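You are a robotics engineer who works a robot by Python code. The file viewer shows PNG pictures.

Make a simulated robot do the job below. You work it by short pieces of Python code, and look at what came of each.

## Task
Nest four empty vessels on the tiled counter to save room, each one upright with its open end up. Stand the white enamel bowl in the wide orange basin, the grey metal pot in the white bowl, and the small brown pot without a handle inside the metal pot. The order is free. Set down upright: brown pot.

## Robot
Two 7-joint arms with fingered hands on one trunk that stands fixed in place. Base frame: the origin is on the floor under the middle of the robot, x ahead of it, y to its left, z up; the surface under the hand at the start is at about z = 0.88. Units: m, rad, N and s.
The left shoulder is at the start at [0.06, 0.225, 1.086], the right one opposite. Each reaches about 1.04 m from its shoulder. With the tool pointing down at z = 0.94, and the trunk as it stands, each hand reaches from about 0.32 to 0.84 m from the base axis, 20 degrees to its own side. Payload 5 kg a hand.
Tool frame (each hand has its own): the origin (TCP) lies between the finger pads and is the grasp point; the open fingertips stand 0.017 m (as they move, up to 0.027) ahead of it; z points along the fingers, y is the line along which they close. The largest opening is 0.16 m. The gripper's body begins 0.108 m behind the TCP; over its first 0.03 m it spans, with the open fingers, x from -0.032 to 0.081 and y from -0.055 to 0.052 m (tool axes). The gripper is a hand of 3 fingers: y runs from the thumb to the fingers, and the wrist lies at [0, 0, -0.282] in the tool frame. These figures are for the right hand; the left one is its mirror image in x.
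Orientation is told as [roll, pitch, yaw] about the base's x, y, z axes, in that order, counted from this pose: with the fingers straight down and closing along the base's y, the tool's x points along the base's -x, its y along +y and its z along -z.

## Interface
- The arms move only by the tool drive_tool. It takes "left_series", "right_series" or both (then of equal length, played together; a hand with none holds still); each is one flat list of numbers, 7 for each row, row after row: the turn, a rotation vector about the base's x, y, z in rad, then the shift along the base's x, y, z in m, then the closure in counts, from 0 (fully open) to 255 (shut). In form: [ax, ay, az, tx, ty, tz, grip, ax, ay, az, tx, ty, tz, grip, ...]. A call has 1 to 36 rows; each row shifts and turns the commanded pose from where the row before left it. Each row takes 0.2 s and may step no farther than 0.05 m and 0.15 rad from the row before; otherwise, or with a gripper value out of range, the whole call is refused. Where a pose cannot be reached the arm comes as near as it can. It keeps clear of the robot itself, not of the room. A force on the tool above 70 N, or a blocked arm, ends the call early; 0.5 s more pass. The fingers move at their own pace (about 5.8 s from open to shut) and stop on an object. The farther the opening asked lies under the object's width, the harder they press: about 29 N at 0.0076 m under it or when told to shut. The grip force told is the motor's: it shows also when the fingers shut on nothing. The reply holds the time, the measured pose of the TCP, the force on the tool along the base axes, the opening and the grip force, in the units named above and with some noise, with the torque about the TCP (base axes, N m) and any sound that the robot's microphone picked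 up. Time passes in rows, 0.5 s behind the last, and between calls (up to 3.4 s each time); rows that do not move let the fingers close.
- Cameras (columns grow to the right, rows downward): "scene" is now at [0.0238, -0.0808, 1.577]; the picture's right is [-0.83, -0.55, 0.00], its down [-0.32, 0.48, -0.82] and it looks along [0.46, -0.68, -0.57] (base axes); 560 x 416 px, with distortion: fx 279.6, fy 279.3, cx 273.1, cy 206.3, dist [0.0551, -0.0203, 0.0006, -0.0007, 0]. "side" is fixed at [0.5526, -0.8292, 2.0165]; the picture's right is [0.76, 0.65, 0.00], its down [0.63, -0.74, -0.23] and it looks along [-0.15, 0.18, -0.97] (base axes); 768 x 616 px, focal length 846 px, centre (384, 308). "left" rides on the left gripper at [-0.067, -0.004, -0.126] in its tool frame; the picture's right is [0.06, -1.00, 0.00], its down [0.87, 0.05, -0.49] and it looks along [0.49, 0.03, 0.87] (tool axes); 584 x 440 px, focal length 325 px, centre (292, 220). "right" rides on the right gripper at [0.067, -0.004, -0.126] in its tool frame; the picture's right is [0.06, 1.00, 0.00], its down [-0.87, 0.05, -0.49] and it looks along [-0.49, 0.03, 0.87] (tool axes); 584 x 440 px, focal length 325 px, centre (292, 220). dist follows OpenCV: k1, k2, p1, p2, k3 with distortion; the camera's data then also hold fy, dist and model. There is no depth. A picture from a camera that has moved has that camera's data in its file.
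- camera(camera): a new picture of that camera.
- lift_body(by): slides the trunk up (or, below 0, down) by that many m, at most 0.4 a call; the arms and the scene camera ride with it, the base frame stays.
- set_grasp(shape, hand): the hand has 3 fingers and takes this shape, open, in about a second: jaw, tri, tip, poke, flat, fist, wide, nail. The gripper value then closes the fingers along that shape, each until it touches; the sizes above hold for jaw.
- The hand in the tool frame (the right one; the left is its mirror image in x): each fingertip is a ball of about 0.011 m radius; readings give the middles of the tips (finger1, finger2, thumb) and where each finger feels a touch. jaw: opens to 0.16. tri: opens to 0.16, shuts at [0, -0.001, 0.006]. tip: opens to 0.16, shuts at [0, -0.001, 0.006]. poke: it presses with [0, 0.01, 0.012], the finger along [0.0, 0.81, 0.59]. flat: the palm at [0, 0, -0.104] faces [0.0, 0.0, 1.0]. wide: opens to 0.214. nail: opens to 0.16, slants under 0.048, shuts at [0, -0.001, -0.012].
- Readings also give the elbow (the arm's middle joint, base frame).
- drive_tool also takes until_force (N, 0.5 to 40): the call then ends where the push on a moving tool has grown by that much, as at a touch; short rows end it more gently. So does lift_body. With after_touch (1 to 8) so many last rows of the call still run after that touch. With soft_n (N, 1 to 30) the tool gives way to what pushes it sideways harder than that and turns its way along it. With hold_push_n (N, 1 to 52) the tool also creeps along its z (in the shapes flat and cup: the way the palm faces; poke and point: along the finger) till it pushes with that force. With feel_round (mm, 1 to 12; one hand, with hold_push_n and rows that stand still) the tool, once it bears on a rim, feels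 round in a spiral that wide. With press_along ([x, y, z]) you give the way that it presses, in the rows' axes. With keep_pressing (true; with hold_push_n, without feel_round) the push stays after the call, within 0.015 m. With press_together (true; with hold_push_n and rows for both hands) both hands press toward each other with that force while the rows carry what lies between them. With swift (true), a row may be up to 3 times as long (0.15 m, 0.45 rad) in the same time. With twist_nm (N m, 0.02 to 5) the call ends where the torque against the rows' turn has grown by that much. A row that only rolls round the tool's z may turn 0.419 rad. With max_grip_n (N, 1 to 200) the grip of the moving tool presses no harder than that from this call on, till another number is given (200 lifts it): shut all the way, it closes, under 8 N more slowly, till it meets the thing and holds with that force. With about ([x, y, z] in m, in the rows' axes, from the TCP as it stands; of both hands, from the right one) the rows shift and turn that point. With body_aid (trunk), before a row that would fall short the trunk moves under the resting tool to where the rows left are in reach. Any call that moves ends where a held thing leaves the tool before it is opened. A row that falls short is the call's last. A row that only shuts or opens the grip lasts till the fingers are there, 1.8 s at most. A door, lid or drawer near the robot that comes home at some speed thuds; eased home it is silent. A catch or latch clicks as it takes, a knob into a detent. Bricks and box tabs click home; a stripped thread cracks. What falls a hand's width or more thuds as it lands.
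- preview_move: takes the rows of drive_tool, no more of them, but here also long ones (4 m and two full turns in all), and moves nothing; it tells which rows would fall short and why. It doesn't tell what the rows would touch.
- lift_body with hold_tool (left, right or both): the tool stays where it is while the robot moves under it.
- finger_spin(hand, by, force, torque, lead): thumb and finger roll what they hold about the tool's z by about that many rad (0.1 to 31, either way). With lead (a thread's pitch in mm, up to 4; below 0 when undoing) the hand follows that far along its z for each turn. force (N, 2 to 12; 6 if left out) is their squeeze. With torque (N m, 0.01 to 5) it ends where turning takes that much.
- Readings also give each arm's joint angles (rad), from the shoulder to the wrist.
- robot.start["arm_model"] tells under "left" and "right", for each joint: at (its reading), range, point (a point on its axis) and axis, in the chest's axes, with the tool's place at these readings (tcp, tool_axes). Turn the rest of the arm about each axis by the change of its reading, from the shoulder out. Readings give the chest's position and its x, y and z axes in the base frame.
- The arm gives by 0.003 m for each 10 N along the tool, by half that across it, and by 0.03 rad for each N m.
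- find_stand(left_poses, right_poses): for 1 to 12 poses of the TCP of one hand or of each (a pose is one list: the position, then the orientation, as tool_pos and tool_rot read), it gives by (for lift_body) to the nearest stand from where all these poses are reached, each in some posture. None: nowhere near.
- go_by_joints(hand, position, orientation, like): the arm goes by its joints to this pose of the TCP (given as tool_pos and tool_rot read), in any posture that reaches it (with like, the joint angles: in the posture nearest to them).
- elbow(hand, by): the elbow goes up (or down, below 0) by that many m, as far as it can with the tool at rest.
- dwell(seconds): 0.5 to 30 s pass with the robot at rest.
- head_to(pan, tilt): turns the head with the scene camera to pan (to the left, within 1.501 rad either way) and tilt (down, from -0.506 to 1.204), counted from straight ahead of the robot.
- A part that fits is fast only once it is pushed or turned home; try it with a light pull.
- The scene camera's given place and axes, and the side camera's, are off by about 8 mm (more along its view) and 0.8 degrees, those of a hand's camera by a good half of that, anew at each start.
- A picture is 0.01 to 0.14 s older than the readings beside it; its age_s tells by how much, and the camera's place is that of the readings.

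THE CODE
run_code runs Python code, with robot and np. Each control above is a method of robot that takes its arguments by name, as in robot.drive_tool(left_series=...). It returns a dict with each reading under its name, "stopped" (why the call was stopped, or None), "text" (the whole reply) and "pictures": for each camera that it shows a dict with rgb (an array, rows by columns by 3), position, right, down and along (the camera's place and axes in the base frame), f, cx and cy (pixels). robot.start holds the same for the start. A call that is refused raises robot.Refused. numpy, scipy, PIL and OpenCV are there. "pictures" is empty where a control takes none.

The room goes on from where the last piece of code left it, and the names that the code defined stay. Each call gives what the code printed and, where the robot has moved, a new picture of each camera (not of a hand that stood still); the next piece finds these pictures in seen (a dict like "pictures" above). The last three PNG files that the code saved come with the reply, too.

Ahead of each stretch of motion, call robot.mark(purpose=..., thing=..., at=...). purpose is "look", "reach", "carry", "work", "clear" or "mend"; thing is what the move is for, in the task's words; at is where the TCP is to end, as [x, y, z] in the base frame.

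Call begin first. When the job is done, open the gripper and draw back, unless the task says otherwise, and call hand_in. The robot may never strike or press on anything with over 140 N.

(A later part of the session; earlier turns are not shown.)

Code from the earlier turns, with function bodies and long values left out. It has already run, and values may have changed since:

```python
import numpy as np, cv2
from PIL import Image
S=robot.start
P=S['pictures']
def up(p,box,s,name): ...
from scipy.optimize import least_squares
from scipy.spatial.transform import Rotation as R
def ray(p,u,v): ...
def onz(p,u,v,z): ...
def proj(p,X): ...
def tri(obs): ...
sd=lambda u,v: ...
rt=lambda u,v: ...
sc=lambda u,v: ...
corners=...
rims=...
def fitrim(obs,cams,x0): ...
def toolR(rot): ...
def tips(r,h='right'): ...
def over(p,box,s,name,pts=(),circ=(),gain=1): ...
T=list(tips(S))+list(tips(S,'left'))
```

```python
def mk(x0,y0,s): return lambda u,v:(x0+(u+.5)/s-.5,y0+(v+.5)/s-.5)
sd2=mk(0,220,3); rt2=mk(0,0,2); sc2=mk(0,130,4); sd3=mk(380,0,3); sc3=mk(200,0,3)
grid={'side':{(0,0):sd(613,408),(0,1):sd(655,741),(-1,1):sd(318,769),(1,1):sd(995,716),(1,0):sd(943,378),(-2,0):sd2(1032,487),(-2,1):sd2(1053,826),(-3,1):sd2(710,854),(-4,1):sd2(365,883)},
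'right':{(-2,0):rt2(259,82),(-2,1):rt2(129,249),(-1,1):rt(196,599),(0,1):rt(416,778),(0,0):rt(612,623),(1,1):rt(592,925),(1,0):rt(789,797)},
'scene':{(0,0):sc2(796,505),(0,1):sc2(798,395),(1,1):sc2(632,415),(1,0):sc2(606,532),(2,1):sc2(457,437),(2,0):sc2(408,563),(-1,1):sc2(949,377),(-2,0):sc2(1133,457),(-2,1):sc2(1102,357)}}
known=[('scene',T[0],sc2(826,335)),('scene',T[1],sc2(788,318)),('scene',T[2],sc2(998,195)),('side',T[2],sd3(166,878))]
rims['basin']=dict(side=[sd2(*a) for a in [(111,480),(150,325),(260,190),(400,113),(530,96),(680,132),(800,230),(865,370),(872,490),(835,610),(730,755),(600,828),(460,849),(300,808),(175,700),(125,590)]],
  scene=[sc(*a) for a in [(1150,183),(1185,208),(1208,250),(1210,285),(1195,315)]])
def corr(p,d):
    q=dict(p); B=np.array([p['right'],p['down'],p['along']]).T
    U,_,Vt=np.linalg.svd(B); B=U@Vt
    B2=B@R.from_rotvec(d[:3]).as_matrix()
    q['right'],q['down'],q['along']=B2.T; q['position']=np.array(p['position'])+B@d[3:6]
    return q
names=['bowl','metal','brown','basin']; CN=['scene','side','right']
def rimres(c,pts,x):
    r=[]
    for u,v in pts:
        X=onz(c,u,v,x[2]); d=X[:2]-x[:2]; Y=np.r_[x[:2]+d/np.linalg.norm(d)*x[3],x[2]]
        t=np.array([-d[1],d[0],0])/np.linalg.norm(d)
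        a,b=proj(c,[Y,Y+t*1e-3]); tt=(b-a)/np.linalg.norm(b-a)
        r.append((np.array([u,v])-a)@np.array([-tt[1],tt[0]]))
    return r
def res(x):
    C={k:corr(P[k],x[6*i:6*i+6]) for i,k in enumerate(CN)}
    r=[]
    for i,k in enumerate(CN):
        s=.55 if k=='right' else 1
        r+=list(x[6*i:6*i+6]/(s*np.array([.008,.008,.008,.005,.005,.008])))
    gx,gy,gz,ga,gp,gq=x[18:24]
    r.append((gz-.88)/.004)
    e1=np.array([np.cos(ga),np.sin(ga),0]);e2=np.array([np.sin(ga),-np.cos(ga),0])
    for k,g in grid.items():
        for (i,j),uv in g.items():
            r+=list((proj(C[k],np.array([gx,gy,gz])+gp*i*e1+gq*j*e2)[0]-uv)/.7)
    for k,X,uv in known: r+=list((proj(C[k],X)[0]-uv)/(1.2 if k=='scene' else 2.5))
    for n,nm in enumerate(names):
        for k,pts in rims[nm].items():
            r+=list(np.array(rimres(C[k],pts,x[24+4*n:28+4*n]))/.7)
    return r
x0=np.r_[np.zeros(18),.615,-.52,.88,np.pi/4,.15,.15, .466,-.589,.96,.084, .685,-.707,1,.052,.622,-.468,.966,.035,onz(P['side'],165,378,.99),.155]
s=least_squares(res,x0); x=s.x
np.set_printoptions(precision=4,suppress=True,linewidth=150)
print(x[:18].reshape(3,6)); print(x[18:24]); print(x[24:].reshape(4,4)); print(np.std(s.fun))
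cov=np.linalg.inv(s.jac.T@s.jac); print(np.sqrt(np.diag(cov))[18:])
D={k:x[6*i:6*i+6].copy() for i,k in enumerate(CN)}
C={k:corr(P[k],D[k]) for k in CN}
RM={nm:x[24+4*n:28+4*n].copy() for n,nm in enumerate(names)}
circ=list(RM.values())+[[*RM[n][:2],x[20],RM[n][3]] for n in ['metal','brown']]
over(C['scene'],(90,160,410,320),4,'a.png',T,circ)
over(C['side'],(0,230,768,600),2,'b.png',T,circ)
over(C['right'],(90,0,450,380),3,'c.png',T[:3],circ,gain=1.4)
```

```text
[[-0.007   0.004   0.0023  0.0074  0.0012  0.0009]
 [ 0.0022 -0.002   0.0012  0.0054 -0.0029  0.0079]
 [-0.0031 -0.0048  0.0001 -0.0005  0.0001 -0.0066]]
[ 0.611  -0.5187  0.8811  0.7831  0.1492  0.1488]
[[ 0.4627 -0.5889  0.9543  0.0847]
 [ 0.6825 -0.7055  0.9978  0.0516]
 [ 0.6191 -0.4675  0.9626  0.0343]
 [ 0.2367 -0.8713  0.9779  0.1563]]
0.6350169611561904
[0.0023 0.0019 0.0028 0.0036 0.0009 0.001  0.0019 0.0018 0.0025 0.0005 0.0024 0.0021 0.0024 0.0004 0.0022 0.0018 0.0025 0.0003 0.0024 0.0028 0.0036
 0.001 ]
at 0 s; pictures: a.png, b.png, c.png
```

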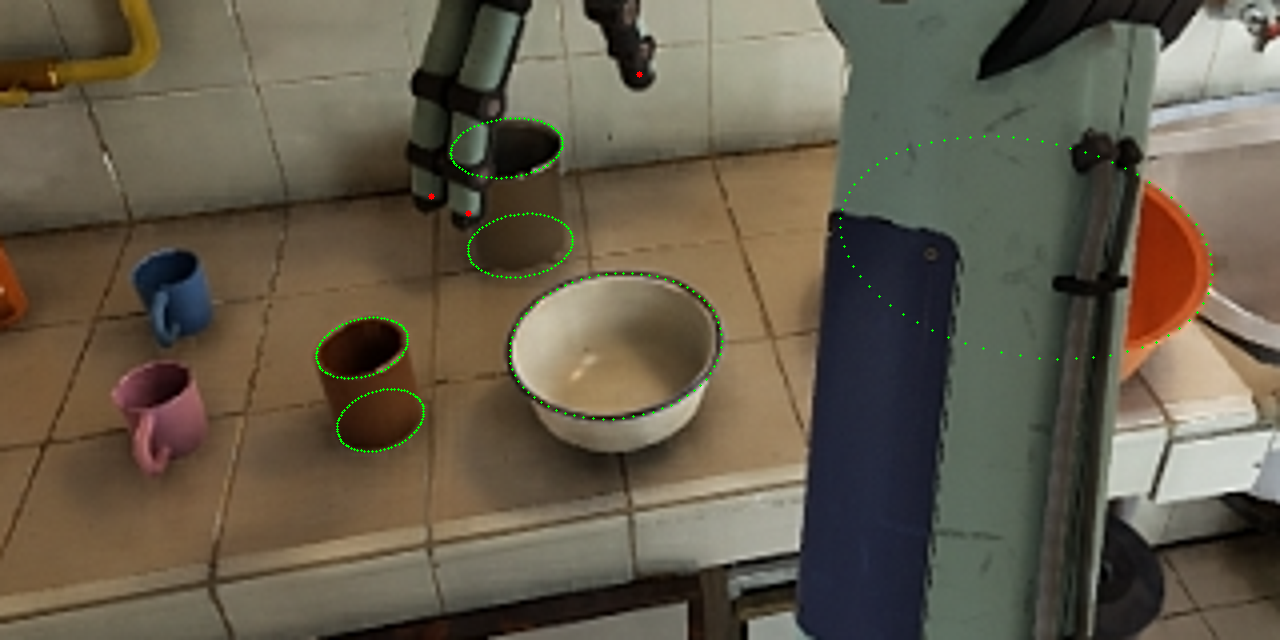

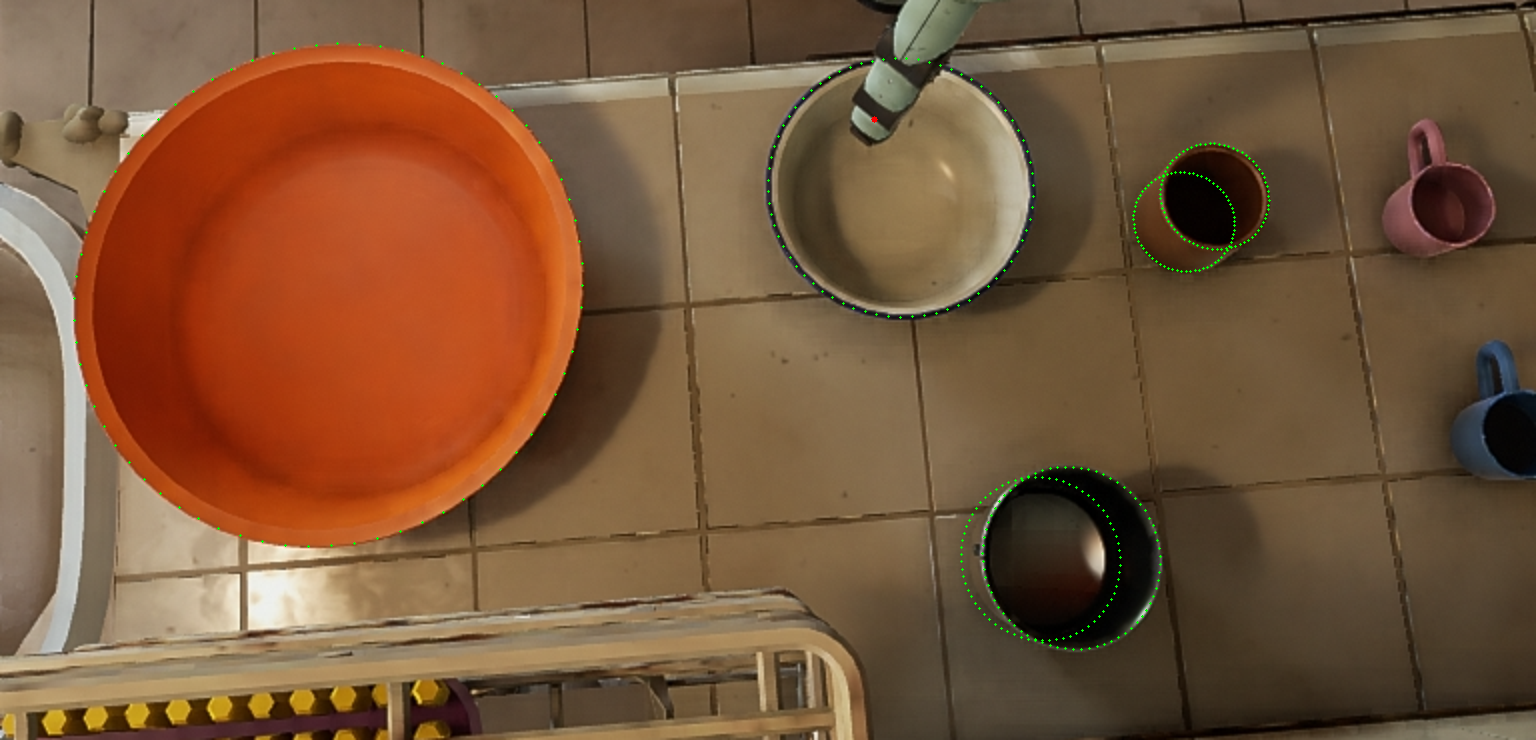

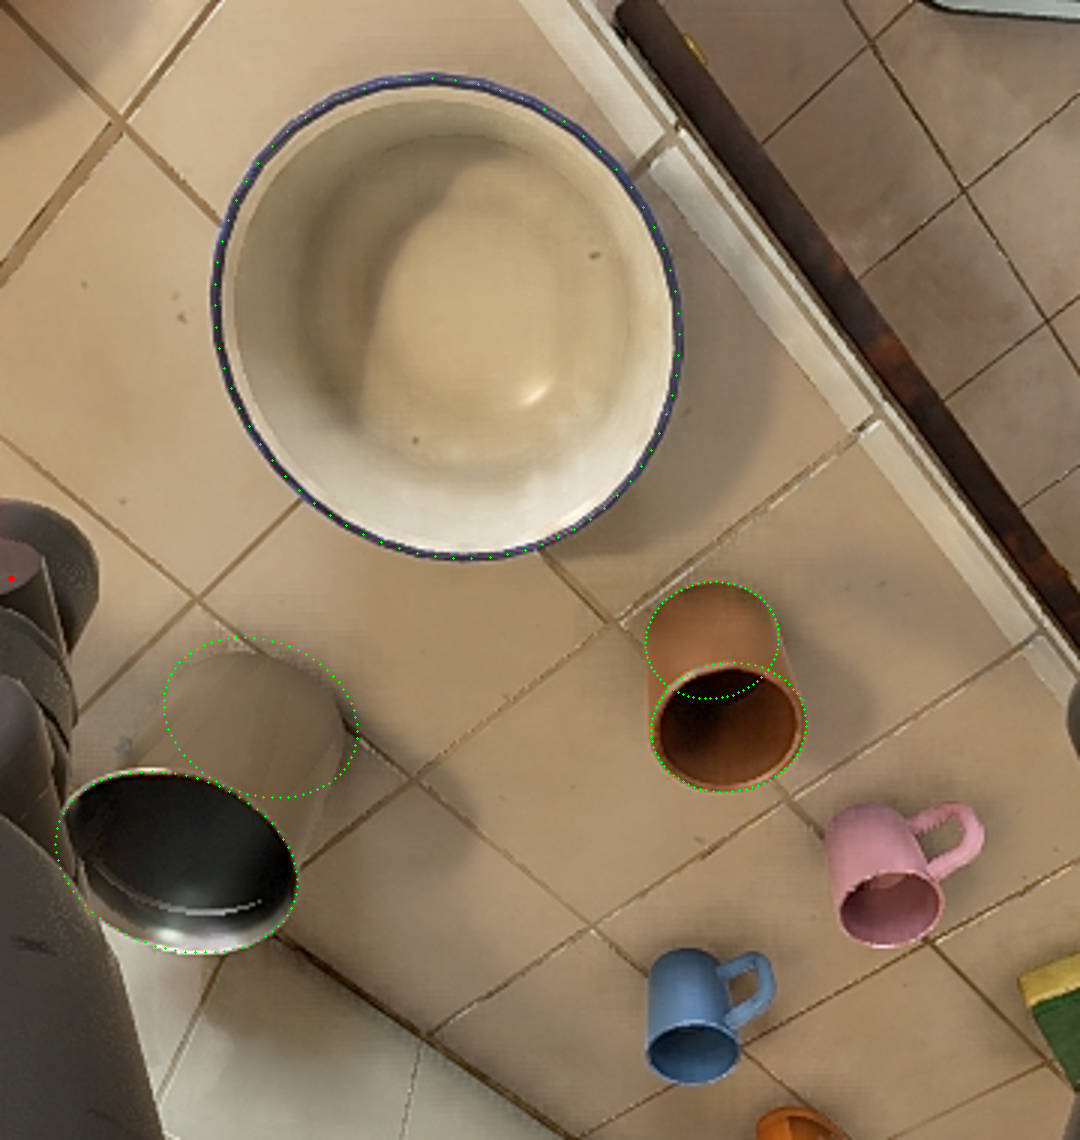

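```python
def totool(c,r,h='right'):
    Rt=toolR(r[h+'_tool_rot']); q=dict(c)
    for k in ['right','down','along']: q[k]=Rt.T@c[k]
    q['position']=Rt.T@(c['position']-np.array(r[h+'_tool_pos'])); return q
ct=totool(C['right'],S); cs=totool(C['scene'],S)
print(ct['position'])
def onx(p,u,v,x):
    o,d=ray(p,u,v); return o+d*(x-o[0])/d[0]
for cc in (ct,totool(P['right'],S)):
  for nm,uv,x_ in [('th dip',rt2(137,380),.013),('th pip',rt2(91,478),.014),('f dip',rt2(1050,368),.028),('f pip',rt2(1125,465),.029)]:
    print(nm,onx(cc,*uv,x_))
e1=np.array([np.cos(x[21]),np.sin(x[21]),0]);e2=np.array([e1[1],-e1[0],0]);G0=x[18:21].copy()
def gc(X): return np.array([(X-G0)@e1,(X-G0)@e2,X[2]])
print('speck',tri([(C['side'],*sd(386,825)),(C['right'],*rt(123,746))]))
print('wall',gc(onz(C['side'],*sd(703,1100),.881)),gc(onz(C['scene'],*sc(715,153),.881)))
X,e=tri([(C['side'],*sd2(1260,1000)),(C['scene'],*sc3(170,68))]); print('rack',gc(X),e)
for n in RM: print(n,gc(RM[n][:3]))
def avg(cam,n=6):
    ps=[robot.camera(camera=cam)['pictures'][cam] for _ in range(n)]
    p=dict(ps[-1]); p['rgb']=np.mean([q['rgb'] for q in ps],0).astype(np.uint8)
    for k in ['position','right','down','along']: p[k]=np.mean([q[k] for q in ps],0)
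    return p
over(C['scene'],(180,110,270,225),10,'a.png',T,gain=1.6)
over(C['scene'],(0,240,80,310),10,'b.png',T,gain=1.6)
for pose in [[.6825,-.7055,.985,0,0,-.785],[.6825,-.7055,1.12,0,0,-.785],[.237,-.871,1.12,0,0,-.785],[.237,-.871,.94,0,0,-.785]]:
    print(pose,robot.find_stand(right_poses=[pose])['text'])
```

```text
[ 0.0689 -0.0037 -0.1322]
th dip [ 0.013  -0.0862 -0.0196]
th pip [ 0.014  -0.0719 -0.054 ]
f dip [ 0.028   0.0809 -0.025 ]
f pip [ 0.029   0.0679 -0.0606]
th dip [ 0.013  -0.0806 -0.0192]
th pip [ 0.014  -0.067  -0.0521]
f dip [ 0.028   0.0768 -0.0261]
f pip [ 0.029   0.0641 -0.0598]
speck (array([ 0.6413, -0.7351,  0.9668]), [array([ 0.2, -0. ]), array([-0.1, -0.1])])
wall [-0.0001  0.2977  0.881 ] [-0.3029  0.3069  0.881 ]
rack [-0.2466  0.1956  1.5381] [array([-15.4,  -1.2]), array([-3. , -0.2])]
bowl [-0.1546 -0.0549  0.9543]
metal [-0.0812  0.1828  0.9978]
brown [ 0.0419 -0.0306  0.9626]
basin [-0.514  -0.0142  0.9779]
[0.6825, -0.7055, 0.985, 0, 0, -0.785] by: None
[0.6825, -0.7055, 1.12, 0, 0, -0.785] by: None
[0.237, -0.871, 1.12, 0, 0, -0.785] by: 0.1
[0.237, -0.871, 0.94, 0, 0, -0.785] by: 0.1
at 0 s; pictures: scene, side, a.png, b.png
```

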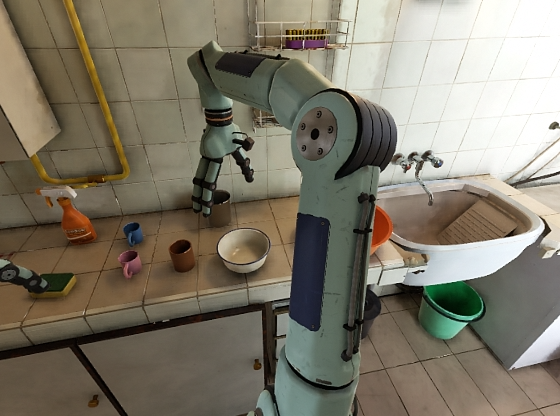

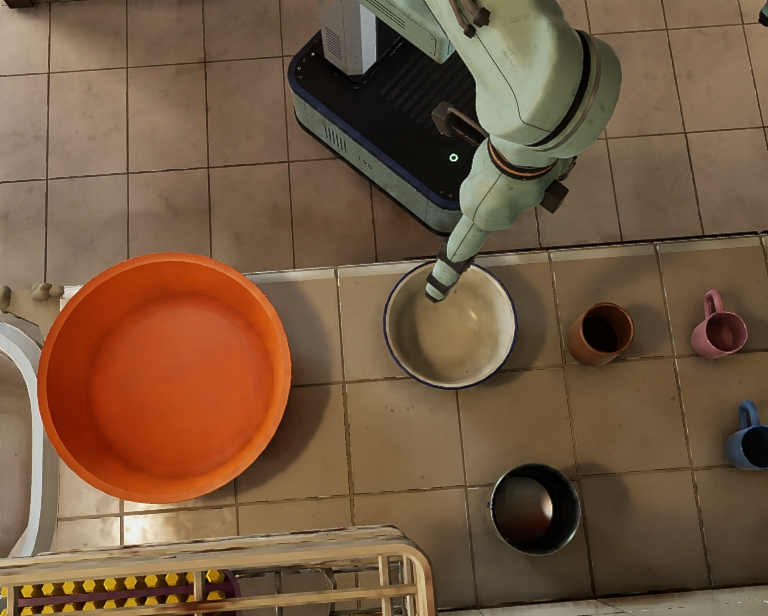

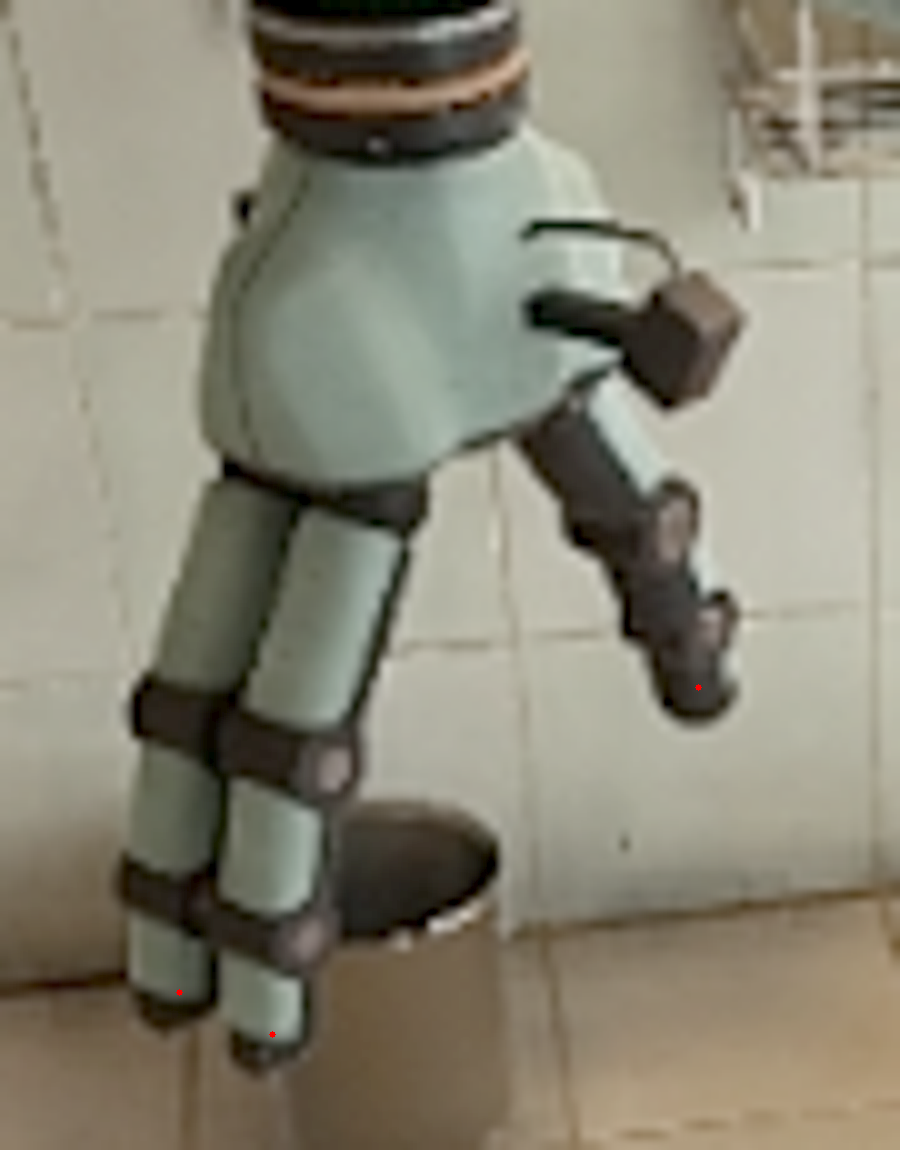

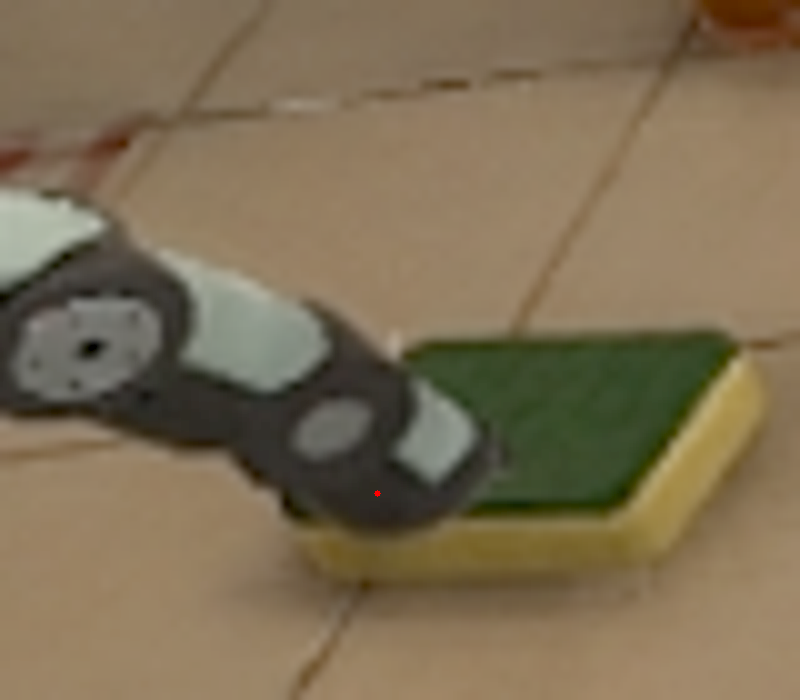

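```python
A={k:avg(k) for k in ['side','right','scene']}
def crop(p,box,s,g=1.5):
    im=Image.fromarray(p['rgb']).crop(box); im=np.array(im.resize((im.width*s,im.height*s),Image.LANCZOS)).astype(float)
    lo,hi=np.percentile(im,[1,99]); return (255*np.clip((im-lo)/(hi-lo),0,1)**(1/g)).astype(np.uint8)
Image.fromarray(np.hstack([crop(A['side'],(440,440,600,580),5,1),crop(A['right'],(80,190,240,330),5,1)])).save('a.png')
Image.fromarray(np.hstack([crop(A['scene'],(160,180,280,280),7,1),crop(A['side'],(555,285,655,385),7,1.3)])).save('b.png')
def Rot(yaw,lean=0,roll=0):
    # yaw about z; lean>0: fingers point outward (along the yawed +x); roll about the yawed x
    return R.from_euler('z',yaw,degrees=True)*R.from_euler('y',-lean,degrees=True)*R.from_euler('x',roll,degrees=True)
def longrows(poses,p0,R0):
    out=[]
    for p,Rr,g in poses:
        out+=list((Rr*R0.inv()).as_rotvec())+list(np.array(p)-p0)+[g]; p0=np.array(p);R0=Rr
    return [float(v) for v in out]
p0=np.array(S['right_tool_pos']);R0=R.from_euler('xyz',S['right_tool_rot'])
r=robot.preview_move(right_series=longrows([([.4627,-.5889,1.0],Rot(-45),0),([.4627,-.5889,.95],Rot(-45),0),([.4627,-.5889,1.08],Rot(-45),0),([.2367,-.8713,1.08],Rot(-45),0),([.2367,-.8713,.95],Rot(-45),0),([.2367,-.8713,1.06],Rot(-45),0),([.66,-.69,1.06],Rot(-25,20),0),([.6825,-.7055,.975],Rot(-25,20),0)],p0,R0))
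print(r['text'])
```

```text
every row is in reach
right fingertips at the last pose, as now bent (base frame): [[0.71, -0.618, 0.963], [0.736, -0.63, 0.974], [0.645, -0.788, 0.971]]
at 0 s; pictures: scene, side, a.png, b.png
```

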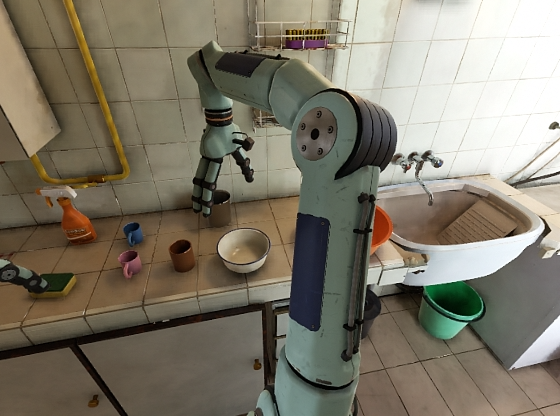

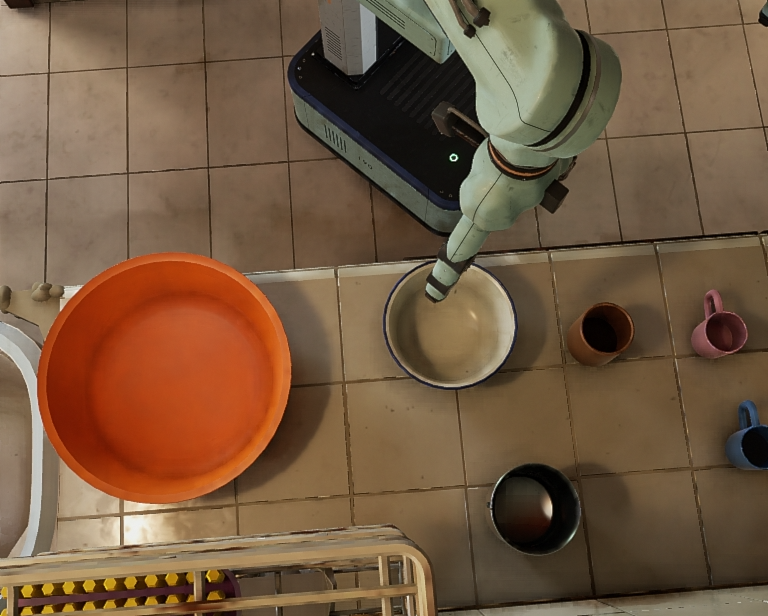

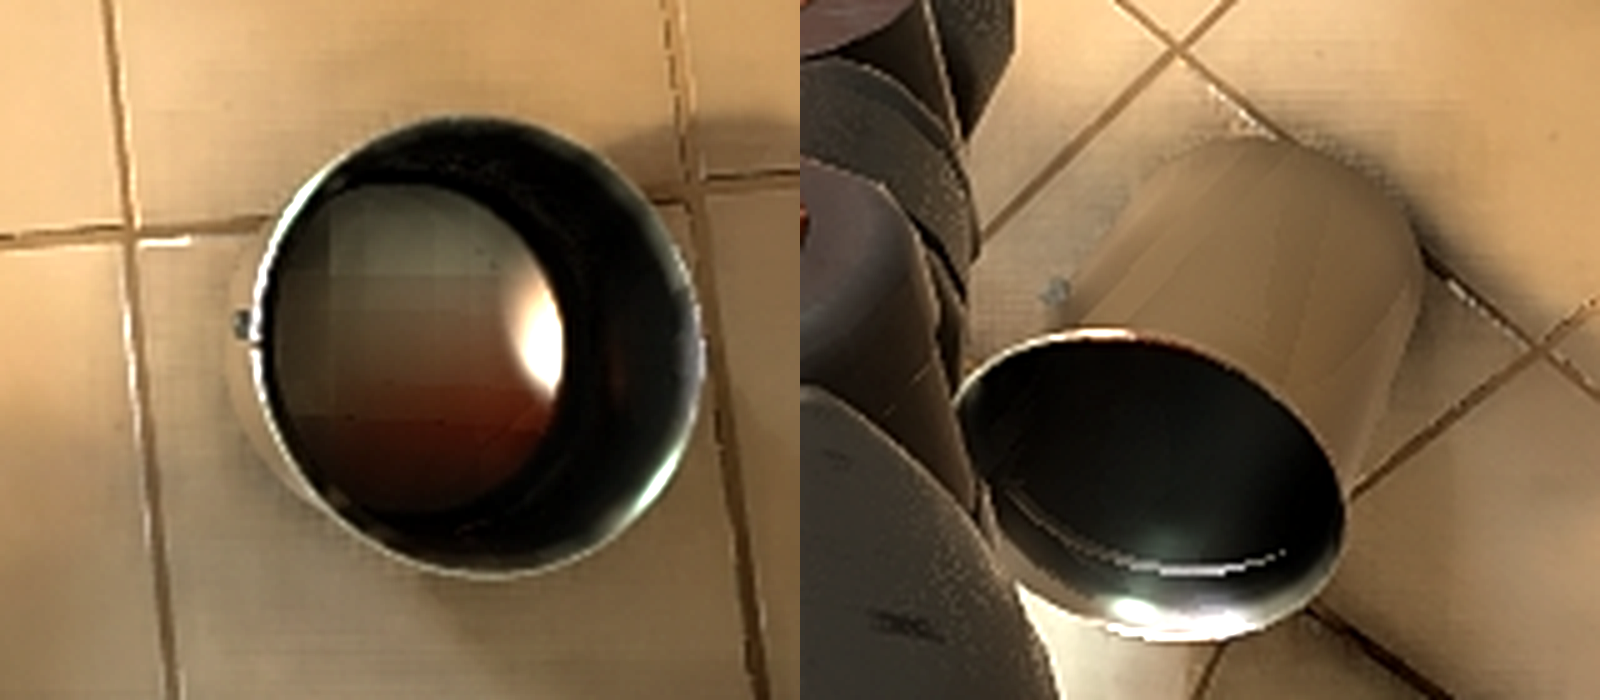

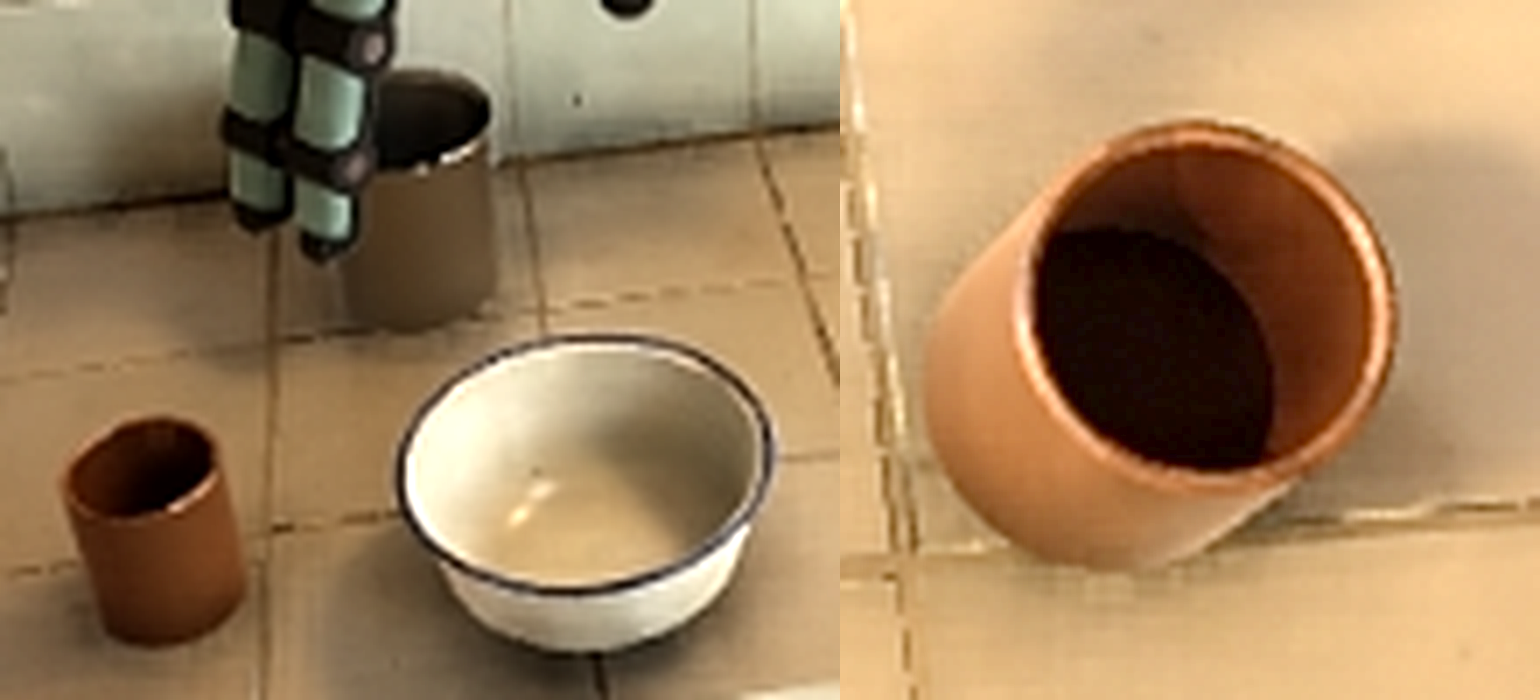

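```python
from scipy.spatial.transform import Slerp
from scipy.interpolate import BSpline
cur={'p':np.array(S['right_tool_pos']),'R':R.from_euler('xyz',S['right_tool_rot']),'g':0}
def show(r):
    for k in ['t','stopped','right_tool_pos','right_tool_rot','right_ft_force','right_wrist_torque','right_opening','right_grasp_force','right_fingertips','right_joint angles','chest position']:
        print(k,r.get(k))
    for l in r['text'].splitlines():
        if not l.startswith(('left_','t:','right_tool','right_ft_force:','right_wrist','right_opening','right_grasp','right_fingertips','right_joint','right_shape','right_elbow','chest','head','trunk')): print('  >',l)
def sync(r):
    cur['p']=np.array(r['right_tool_pos']); cur['R']=R.from_euler('xyz',r['right_tool_rot'])
def path(ctrl,R1=None,g=None,step=.04,rspan=(0,1),gspan=None,nmin=3,ramp=.25):
    pts=np.array([cur['p']]+[np.array(c,float) for c in ctrl]); k=min(2,len(pts)-1)
    kn=np.r_[np.zeros(k),np.linspace(0,1,len(pts)-k+1),np.ones(k)]
    dense=BSpline(kn,pts,k)(np.linspace(0,1,400)); sl=np.r_[0,np.cumsum(np.linalg.norm(np.diff(dense,axis=0),axis=1))]
    R1=cur['R'] if R1 is None else R1; g=cur['g'] if g is None else g
    sl_=Slerp([0,1],R.concatenate([cur['R'],R1]))
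    tt=np.linspace(0,1,200); v=np.minimum(1,np.minimum(tt,1-tt)/ramp+.12); ss=np.cumsum(v); ss=(ss-ss[0])/(ss[-1]-ss[0])
    for n in range(nmin,80):
        u=np.interp(np.arange(1,n+1)/n,tt,ss)
        ps=np.c_[[np.interp(u*sl[-1],sl,dense[:,i]) for i in range(3)]].T
        w=np.clip((u-rspan[0])/(rspan[1]-rspan[0]),0,1); Rs=sl_(w)
        gs=np.full(n,g) if gspan is None else cur['g']+(g-cur['g'])*np.clip((u-gspan[0])/(gspan[1]-gspan[0]),0,1)
        poses=[(ps[i],Rs[i],float(gs[i])) for i in range(n)]
        rows=np.array(longrows(poses,cur['p'],cur['R'])).reshape(-1,7)
        if np.linalg.norm(rows[:,3:6],axis=1).max()<=step and np.linalg.norm(rows[:,:3],axis=1).max()<=.135: return poses
def run(poses,**kw):
    r=robot.drive_tool(right_series=longrows(poses,cur['p'],cur['R']),**kw)
    cur['p'],cur['R'],cur['g']=np.array(poses[-1][0]),poses[-1][1],poses[-1][2]
    if r['stopped']: sync(r)
    show(r); return r
def prev(poses): print(len(poses),robot.preview_move(right_series=longrows(poses,cur['p'],cur['R']))['text'])
robot.mark(purpose='reach',thing='white enamel bowl',at=[.4627,-.5889,.947])
r=robot.set_grasp(shape='wide',hand='right'); show(r)
r=run(path([[.4627,-.5889,1.08],[.4627,-.5889,1.0]],Rot(-45),0))
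A1={k:avg(k) for k in ['side','right','scene']}; r1=r
C1={k:corr(A1[k],D[k]) for k in CN}
over(C1['right'],(0,0,584,440),2,'a.png',tips(r),circ,gain=1.3)
over(C1['scene'],(150,150,400,320),4,'b.png',tips(r),circ,gain=1.3)
over(C1['side'],(300,130,680,430),3,'c.png',tips(r),circ,gain=1.3)
```

```text
t 0.9
stopped None
right_tool_pos [0.4518, -0.5299, 1.1913]
right_tool_rot [0.002, 0.0, 0.0]
right_ft_force [-0.8, 0.1, -0.5]
right_wrist_torque [-0.02, 0.03, 0.0]
right_opening 0.2138
right_grasp_force 0.0
right_fingertips [[0.0147, 0.1178, -0.0112], [-0.0148, 0.1184, -0.0113], [-0.0002, -0.1186, -0.0156]]
right_joint angles [0.775, 0.093, 0.45, 1.395, -0.97, 1.878, -2.512]
chest position [0.0011, -0.0007, 1.0869]
t 3.0
stopped None
right_tool_pos [0.4639, -0.5875, 0.9989]
right_tool_rot [-0.006, 0.001, -0.785]
right_ft_force [-0.1, 1.0, -0.8]
right_wrist_torque [0.02, 0.02, 0.0]
right_opening 0.2139
right_grasp_force 0.0
right_fingertips [[0.0155, 0.1187, -0.0119], [-0.0148, 0.1195, -0.0121], [-0.0003, -0.1186, -0.0147]]
right_joint angles [0.829, 0.265, 0.295, 1.625, -0.792, 1.307, -1.539]
chest position [0.0011, -0.0008, 1.0869]
  > right joints allow a turn about the tool's z of: [4.712, -1.571]
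at 3 s; pictures: scene, right, side, a.png, b.png, c.png
```

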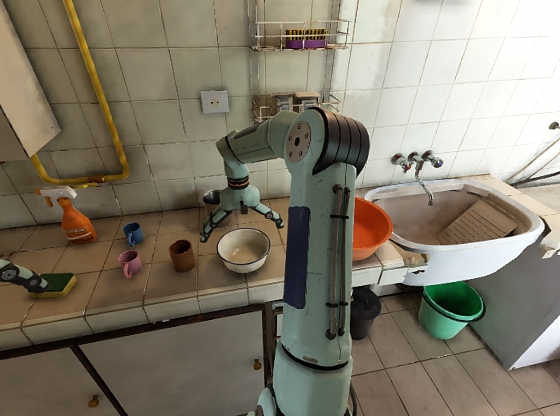

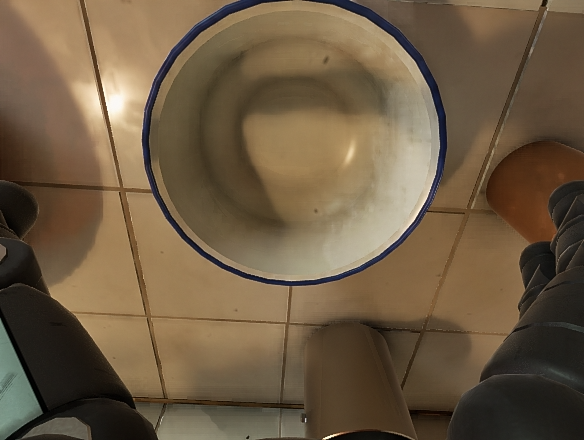

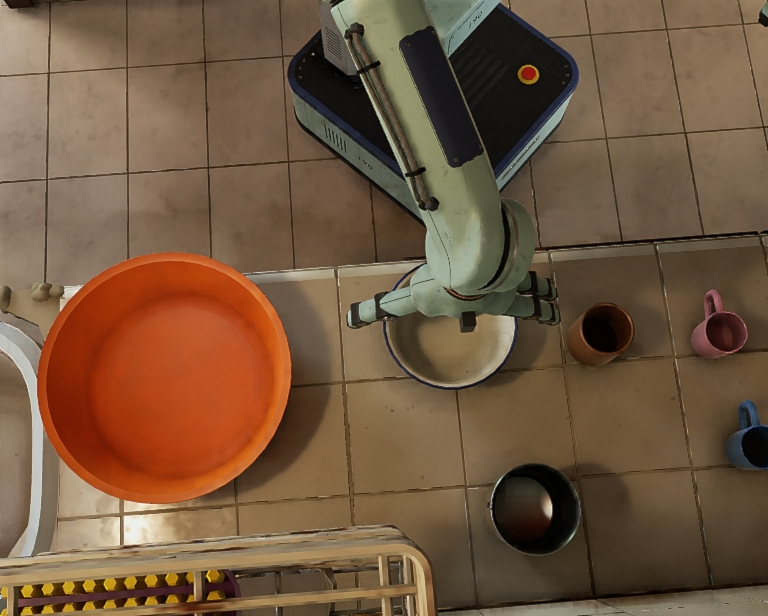

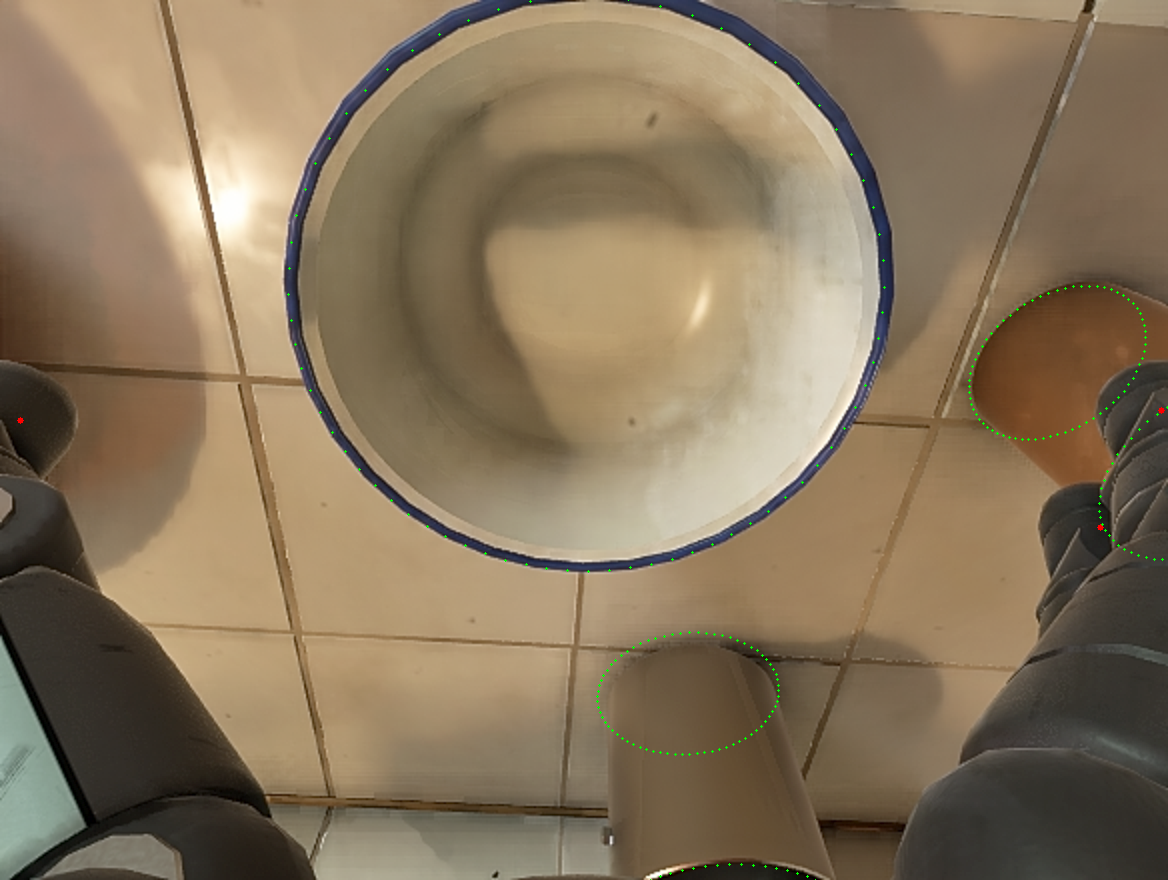

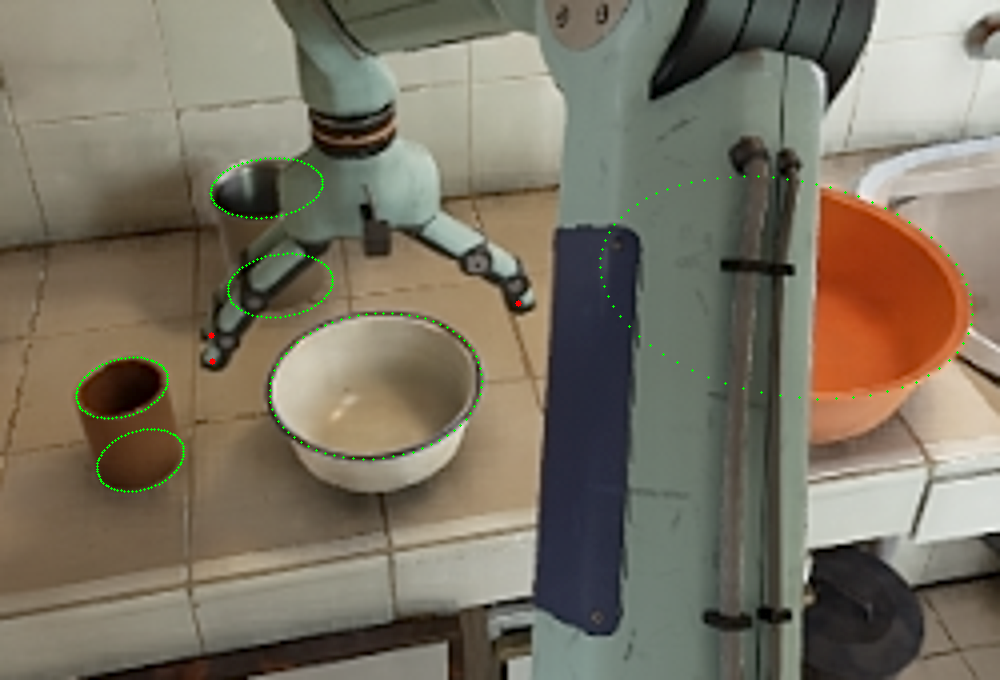

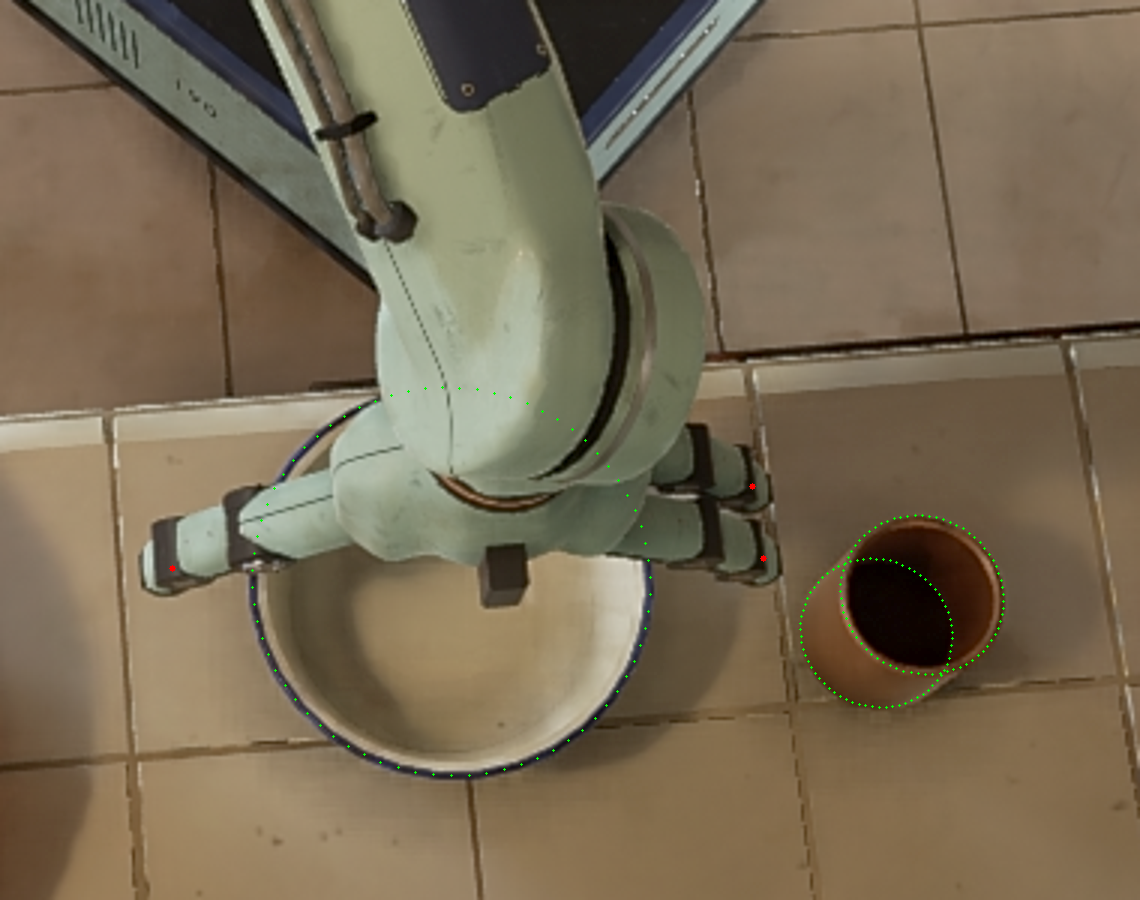

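```python
def rectify(c,r,xplane,name=None,yr=(-.15,.15),zr=(-.15,.04),s=4000,g=1.5):
    Rt=toolR(r['right_tool_rot']); p=np.array(r['right_tool_pos'])
    ys=np.arange(yr[0],yr[1],1/s); zs=np.arange(zr[0],zr[1],1/s)
    Y,Z=np.meshgrid(ys,zs); X=np.c_[np.full(Y.size,xplane),Y.ravel(),Z.ravel()]@Rt.T+p
    uv=proj(c,X).reshape(*Y.shape,2).astype(np.float32)
    im=cv2.remap(c['rgb'],uv[...,0],uv[...,1],cv2.INTER_CUBIC); im=(255*(im/255.)**(1/g)).astype(np.uint8)
    for y in np.arange(-.14,.15,.02):
        u=int((y-yr[0])*s); cv2.putText(im,'%d'%round(y*1000),(u-12,12),0,.4,(255,255,0))
        for z in np.arange(-.14,.15,.02): cv2.drawMarker(im,(u,int((z-zr[0])*s)),(255,255,0),0,6)
    for z in np.arange(-.14,.15,.02): cv2.putText(im,'%d'%round(z*1000),(0,int((z-zr[0])*s)),0,.4,(255,255,0))
    for t in r['right_fingertips']: cv2.circle(im,(int((t[1]-yr[0])*s),int((t[2]-zr[0])*s)),int(.011*s),(255,0,0),1)
    if name: Image.fromarray(im).save(name)
    return im
rectify(C1['scene'],r1,.012,'a.png'); rectify(C1['scene'],r1,.027,'b.png');
```

```text
at 3 s; pictures: a.png, b.png
```

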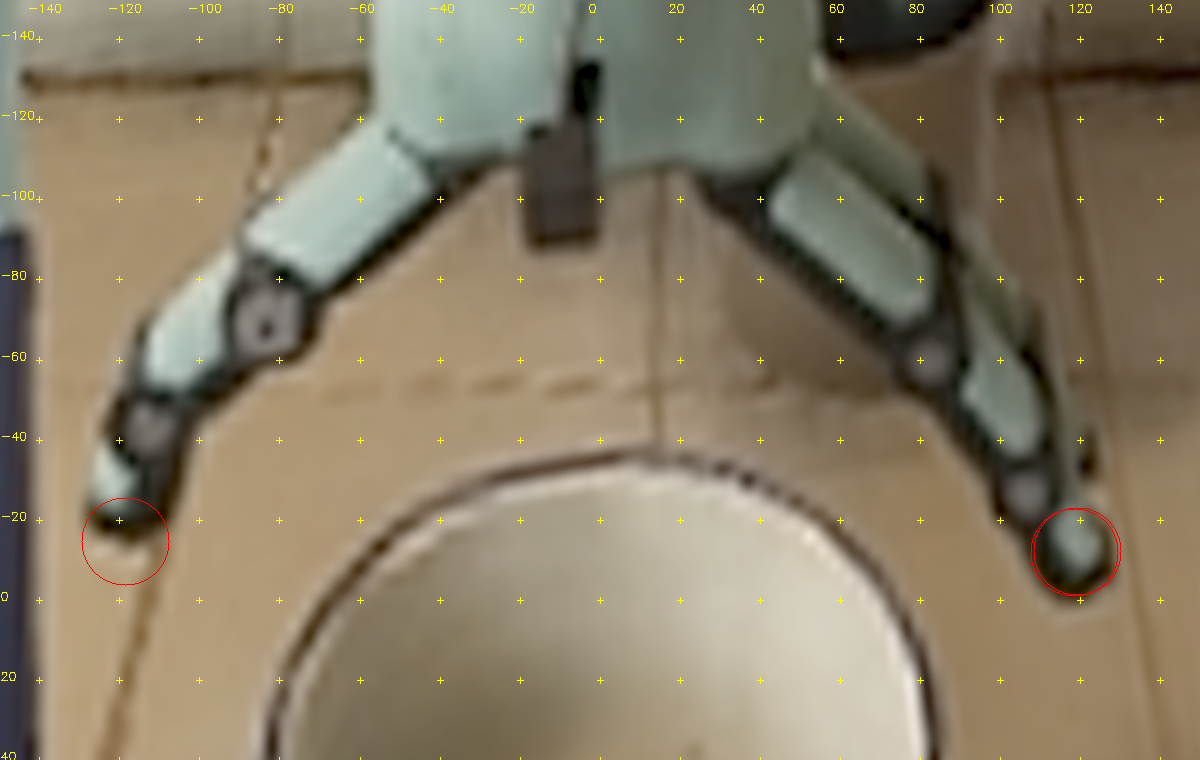

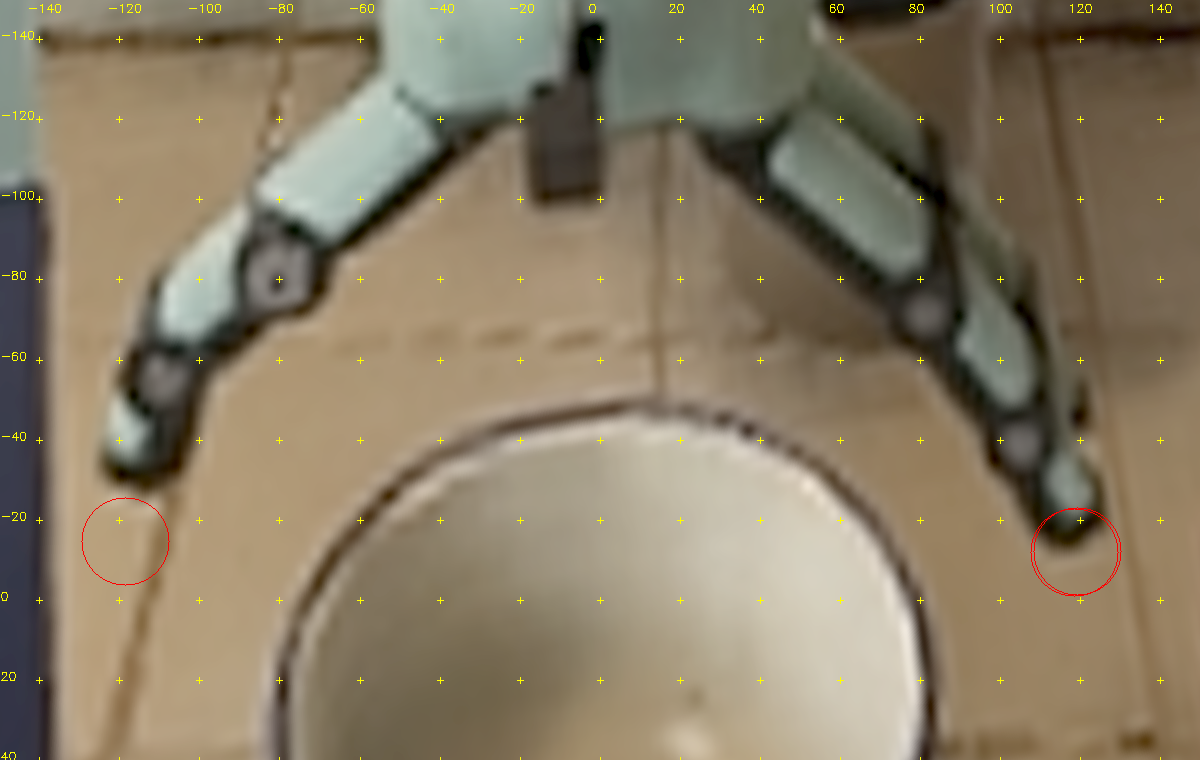

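```python
ps=path([[.4627,-.5889,.947]],None,22,step=.02)
ps+=[(ps[-1][0],ps[-1][1],255)]
r=run(ps,max_grip_n=14)
def look(r,circ=(),sb=(150,150,400,320),db=(0,200,600,580)):
    A={k:avg(k,4) for k in CN}; Cc={k:corr(A[k],D[k]) for k in CN}
    over(Cc['right'],(0,0,584,440),2,'a.png',tips(r),circ,gain=1.3)
    over(Cc['scene'],sb,int(1100/(sb[2]-sb[0])),'b.png',tips(r),circ,gain=1.3)
    over(Cc['side'],db,int(1200/(db[2]-db[0])),'c.png',tips(r),circ,gain=1.3)
    return Cc
C2=look(r,[RM['bowl']]); r2=r
```

```text
t 6.1
stopped None
right_tool_pos [0.4633, -0.5871, 0.9487]
right_tool_rot [-0.007, -0.002, -0.783]
right_ft_force [0.6, -0.3, 2.7]
right_wrist_torque [-0.06, 0.02, 0.02]
right_opening 0.163
right_grasp_force 13.9
right_fingertips [[0.0148, 0.0925, 0.0043], [-0.0152, 0.0942, 0.0036], [0.0003, -0.0946, 0.003]]
right_joint angles [0.84, 0.318, 0.276, 1.689, -0.78, 1.166, -1.466]
chest position [0.001, -0.0006, 1.0869]
  > right_touch: [[0.0131, 0.0835, -0.0039], [-0.0124, 0.0855, -0.0035], [0.0009, -0.0839, -0.0029]]
  > right joints allow a turn about the tool's z of: [4.712, -1.571]
at 6 s; pictures: scene, right, side, a.png, b.png, c.png
```

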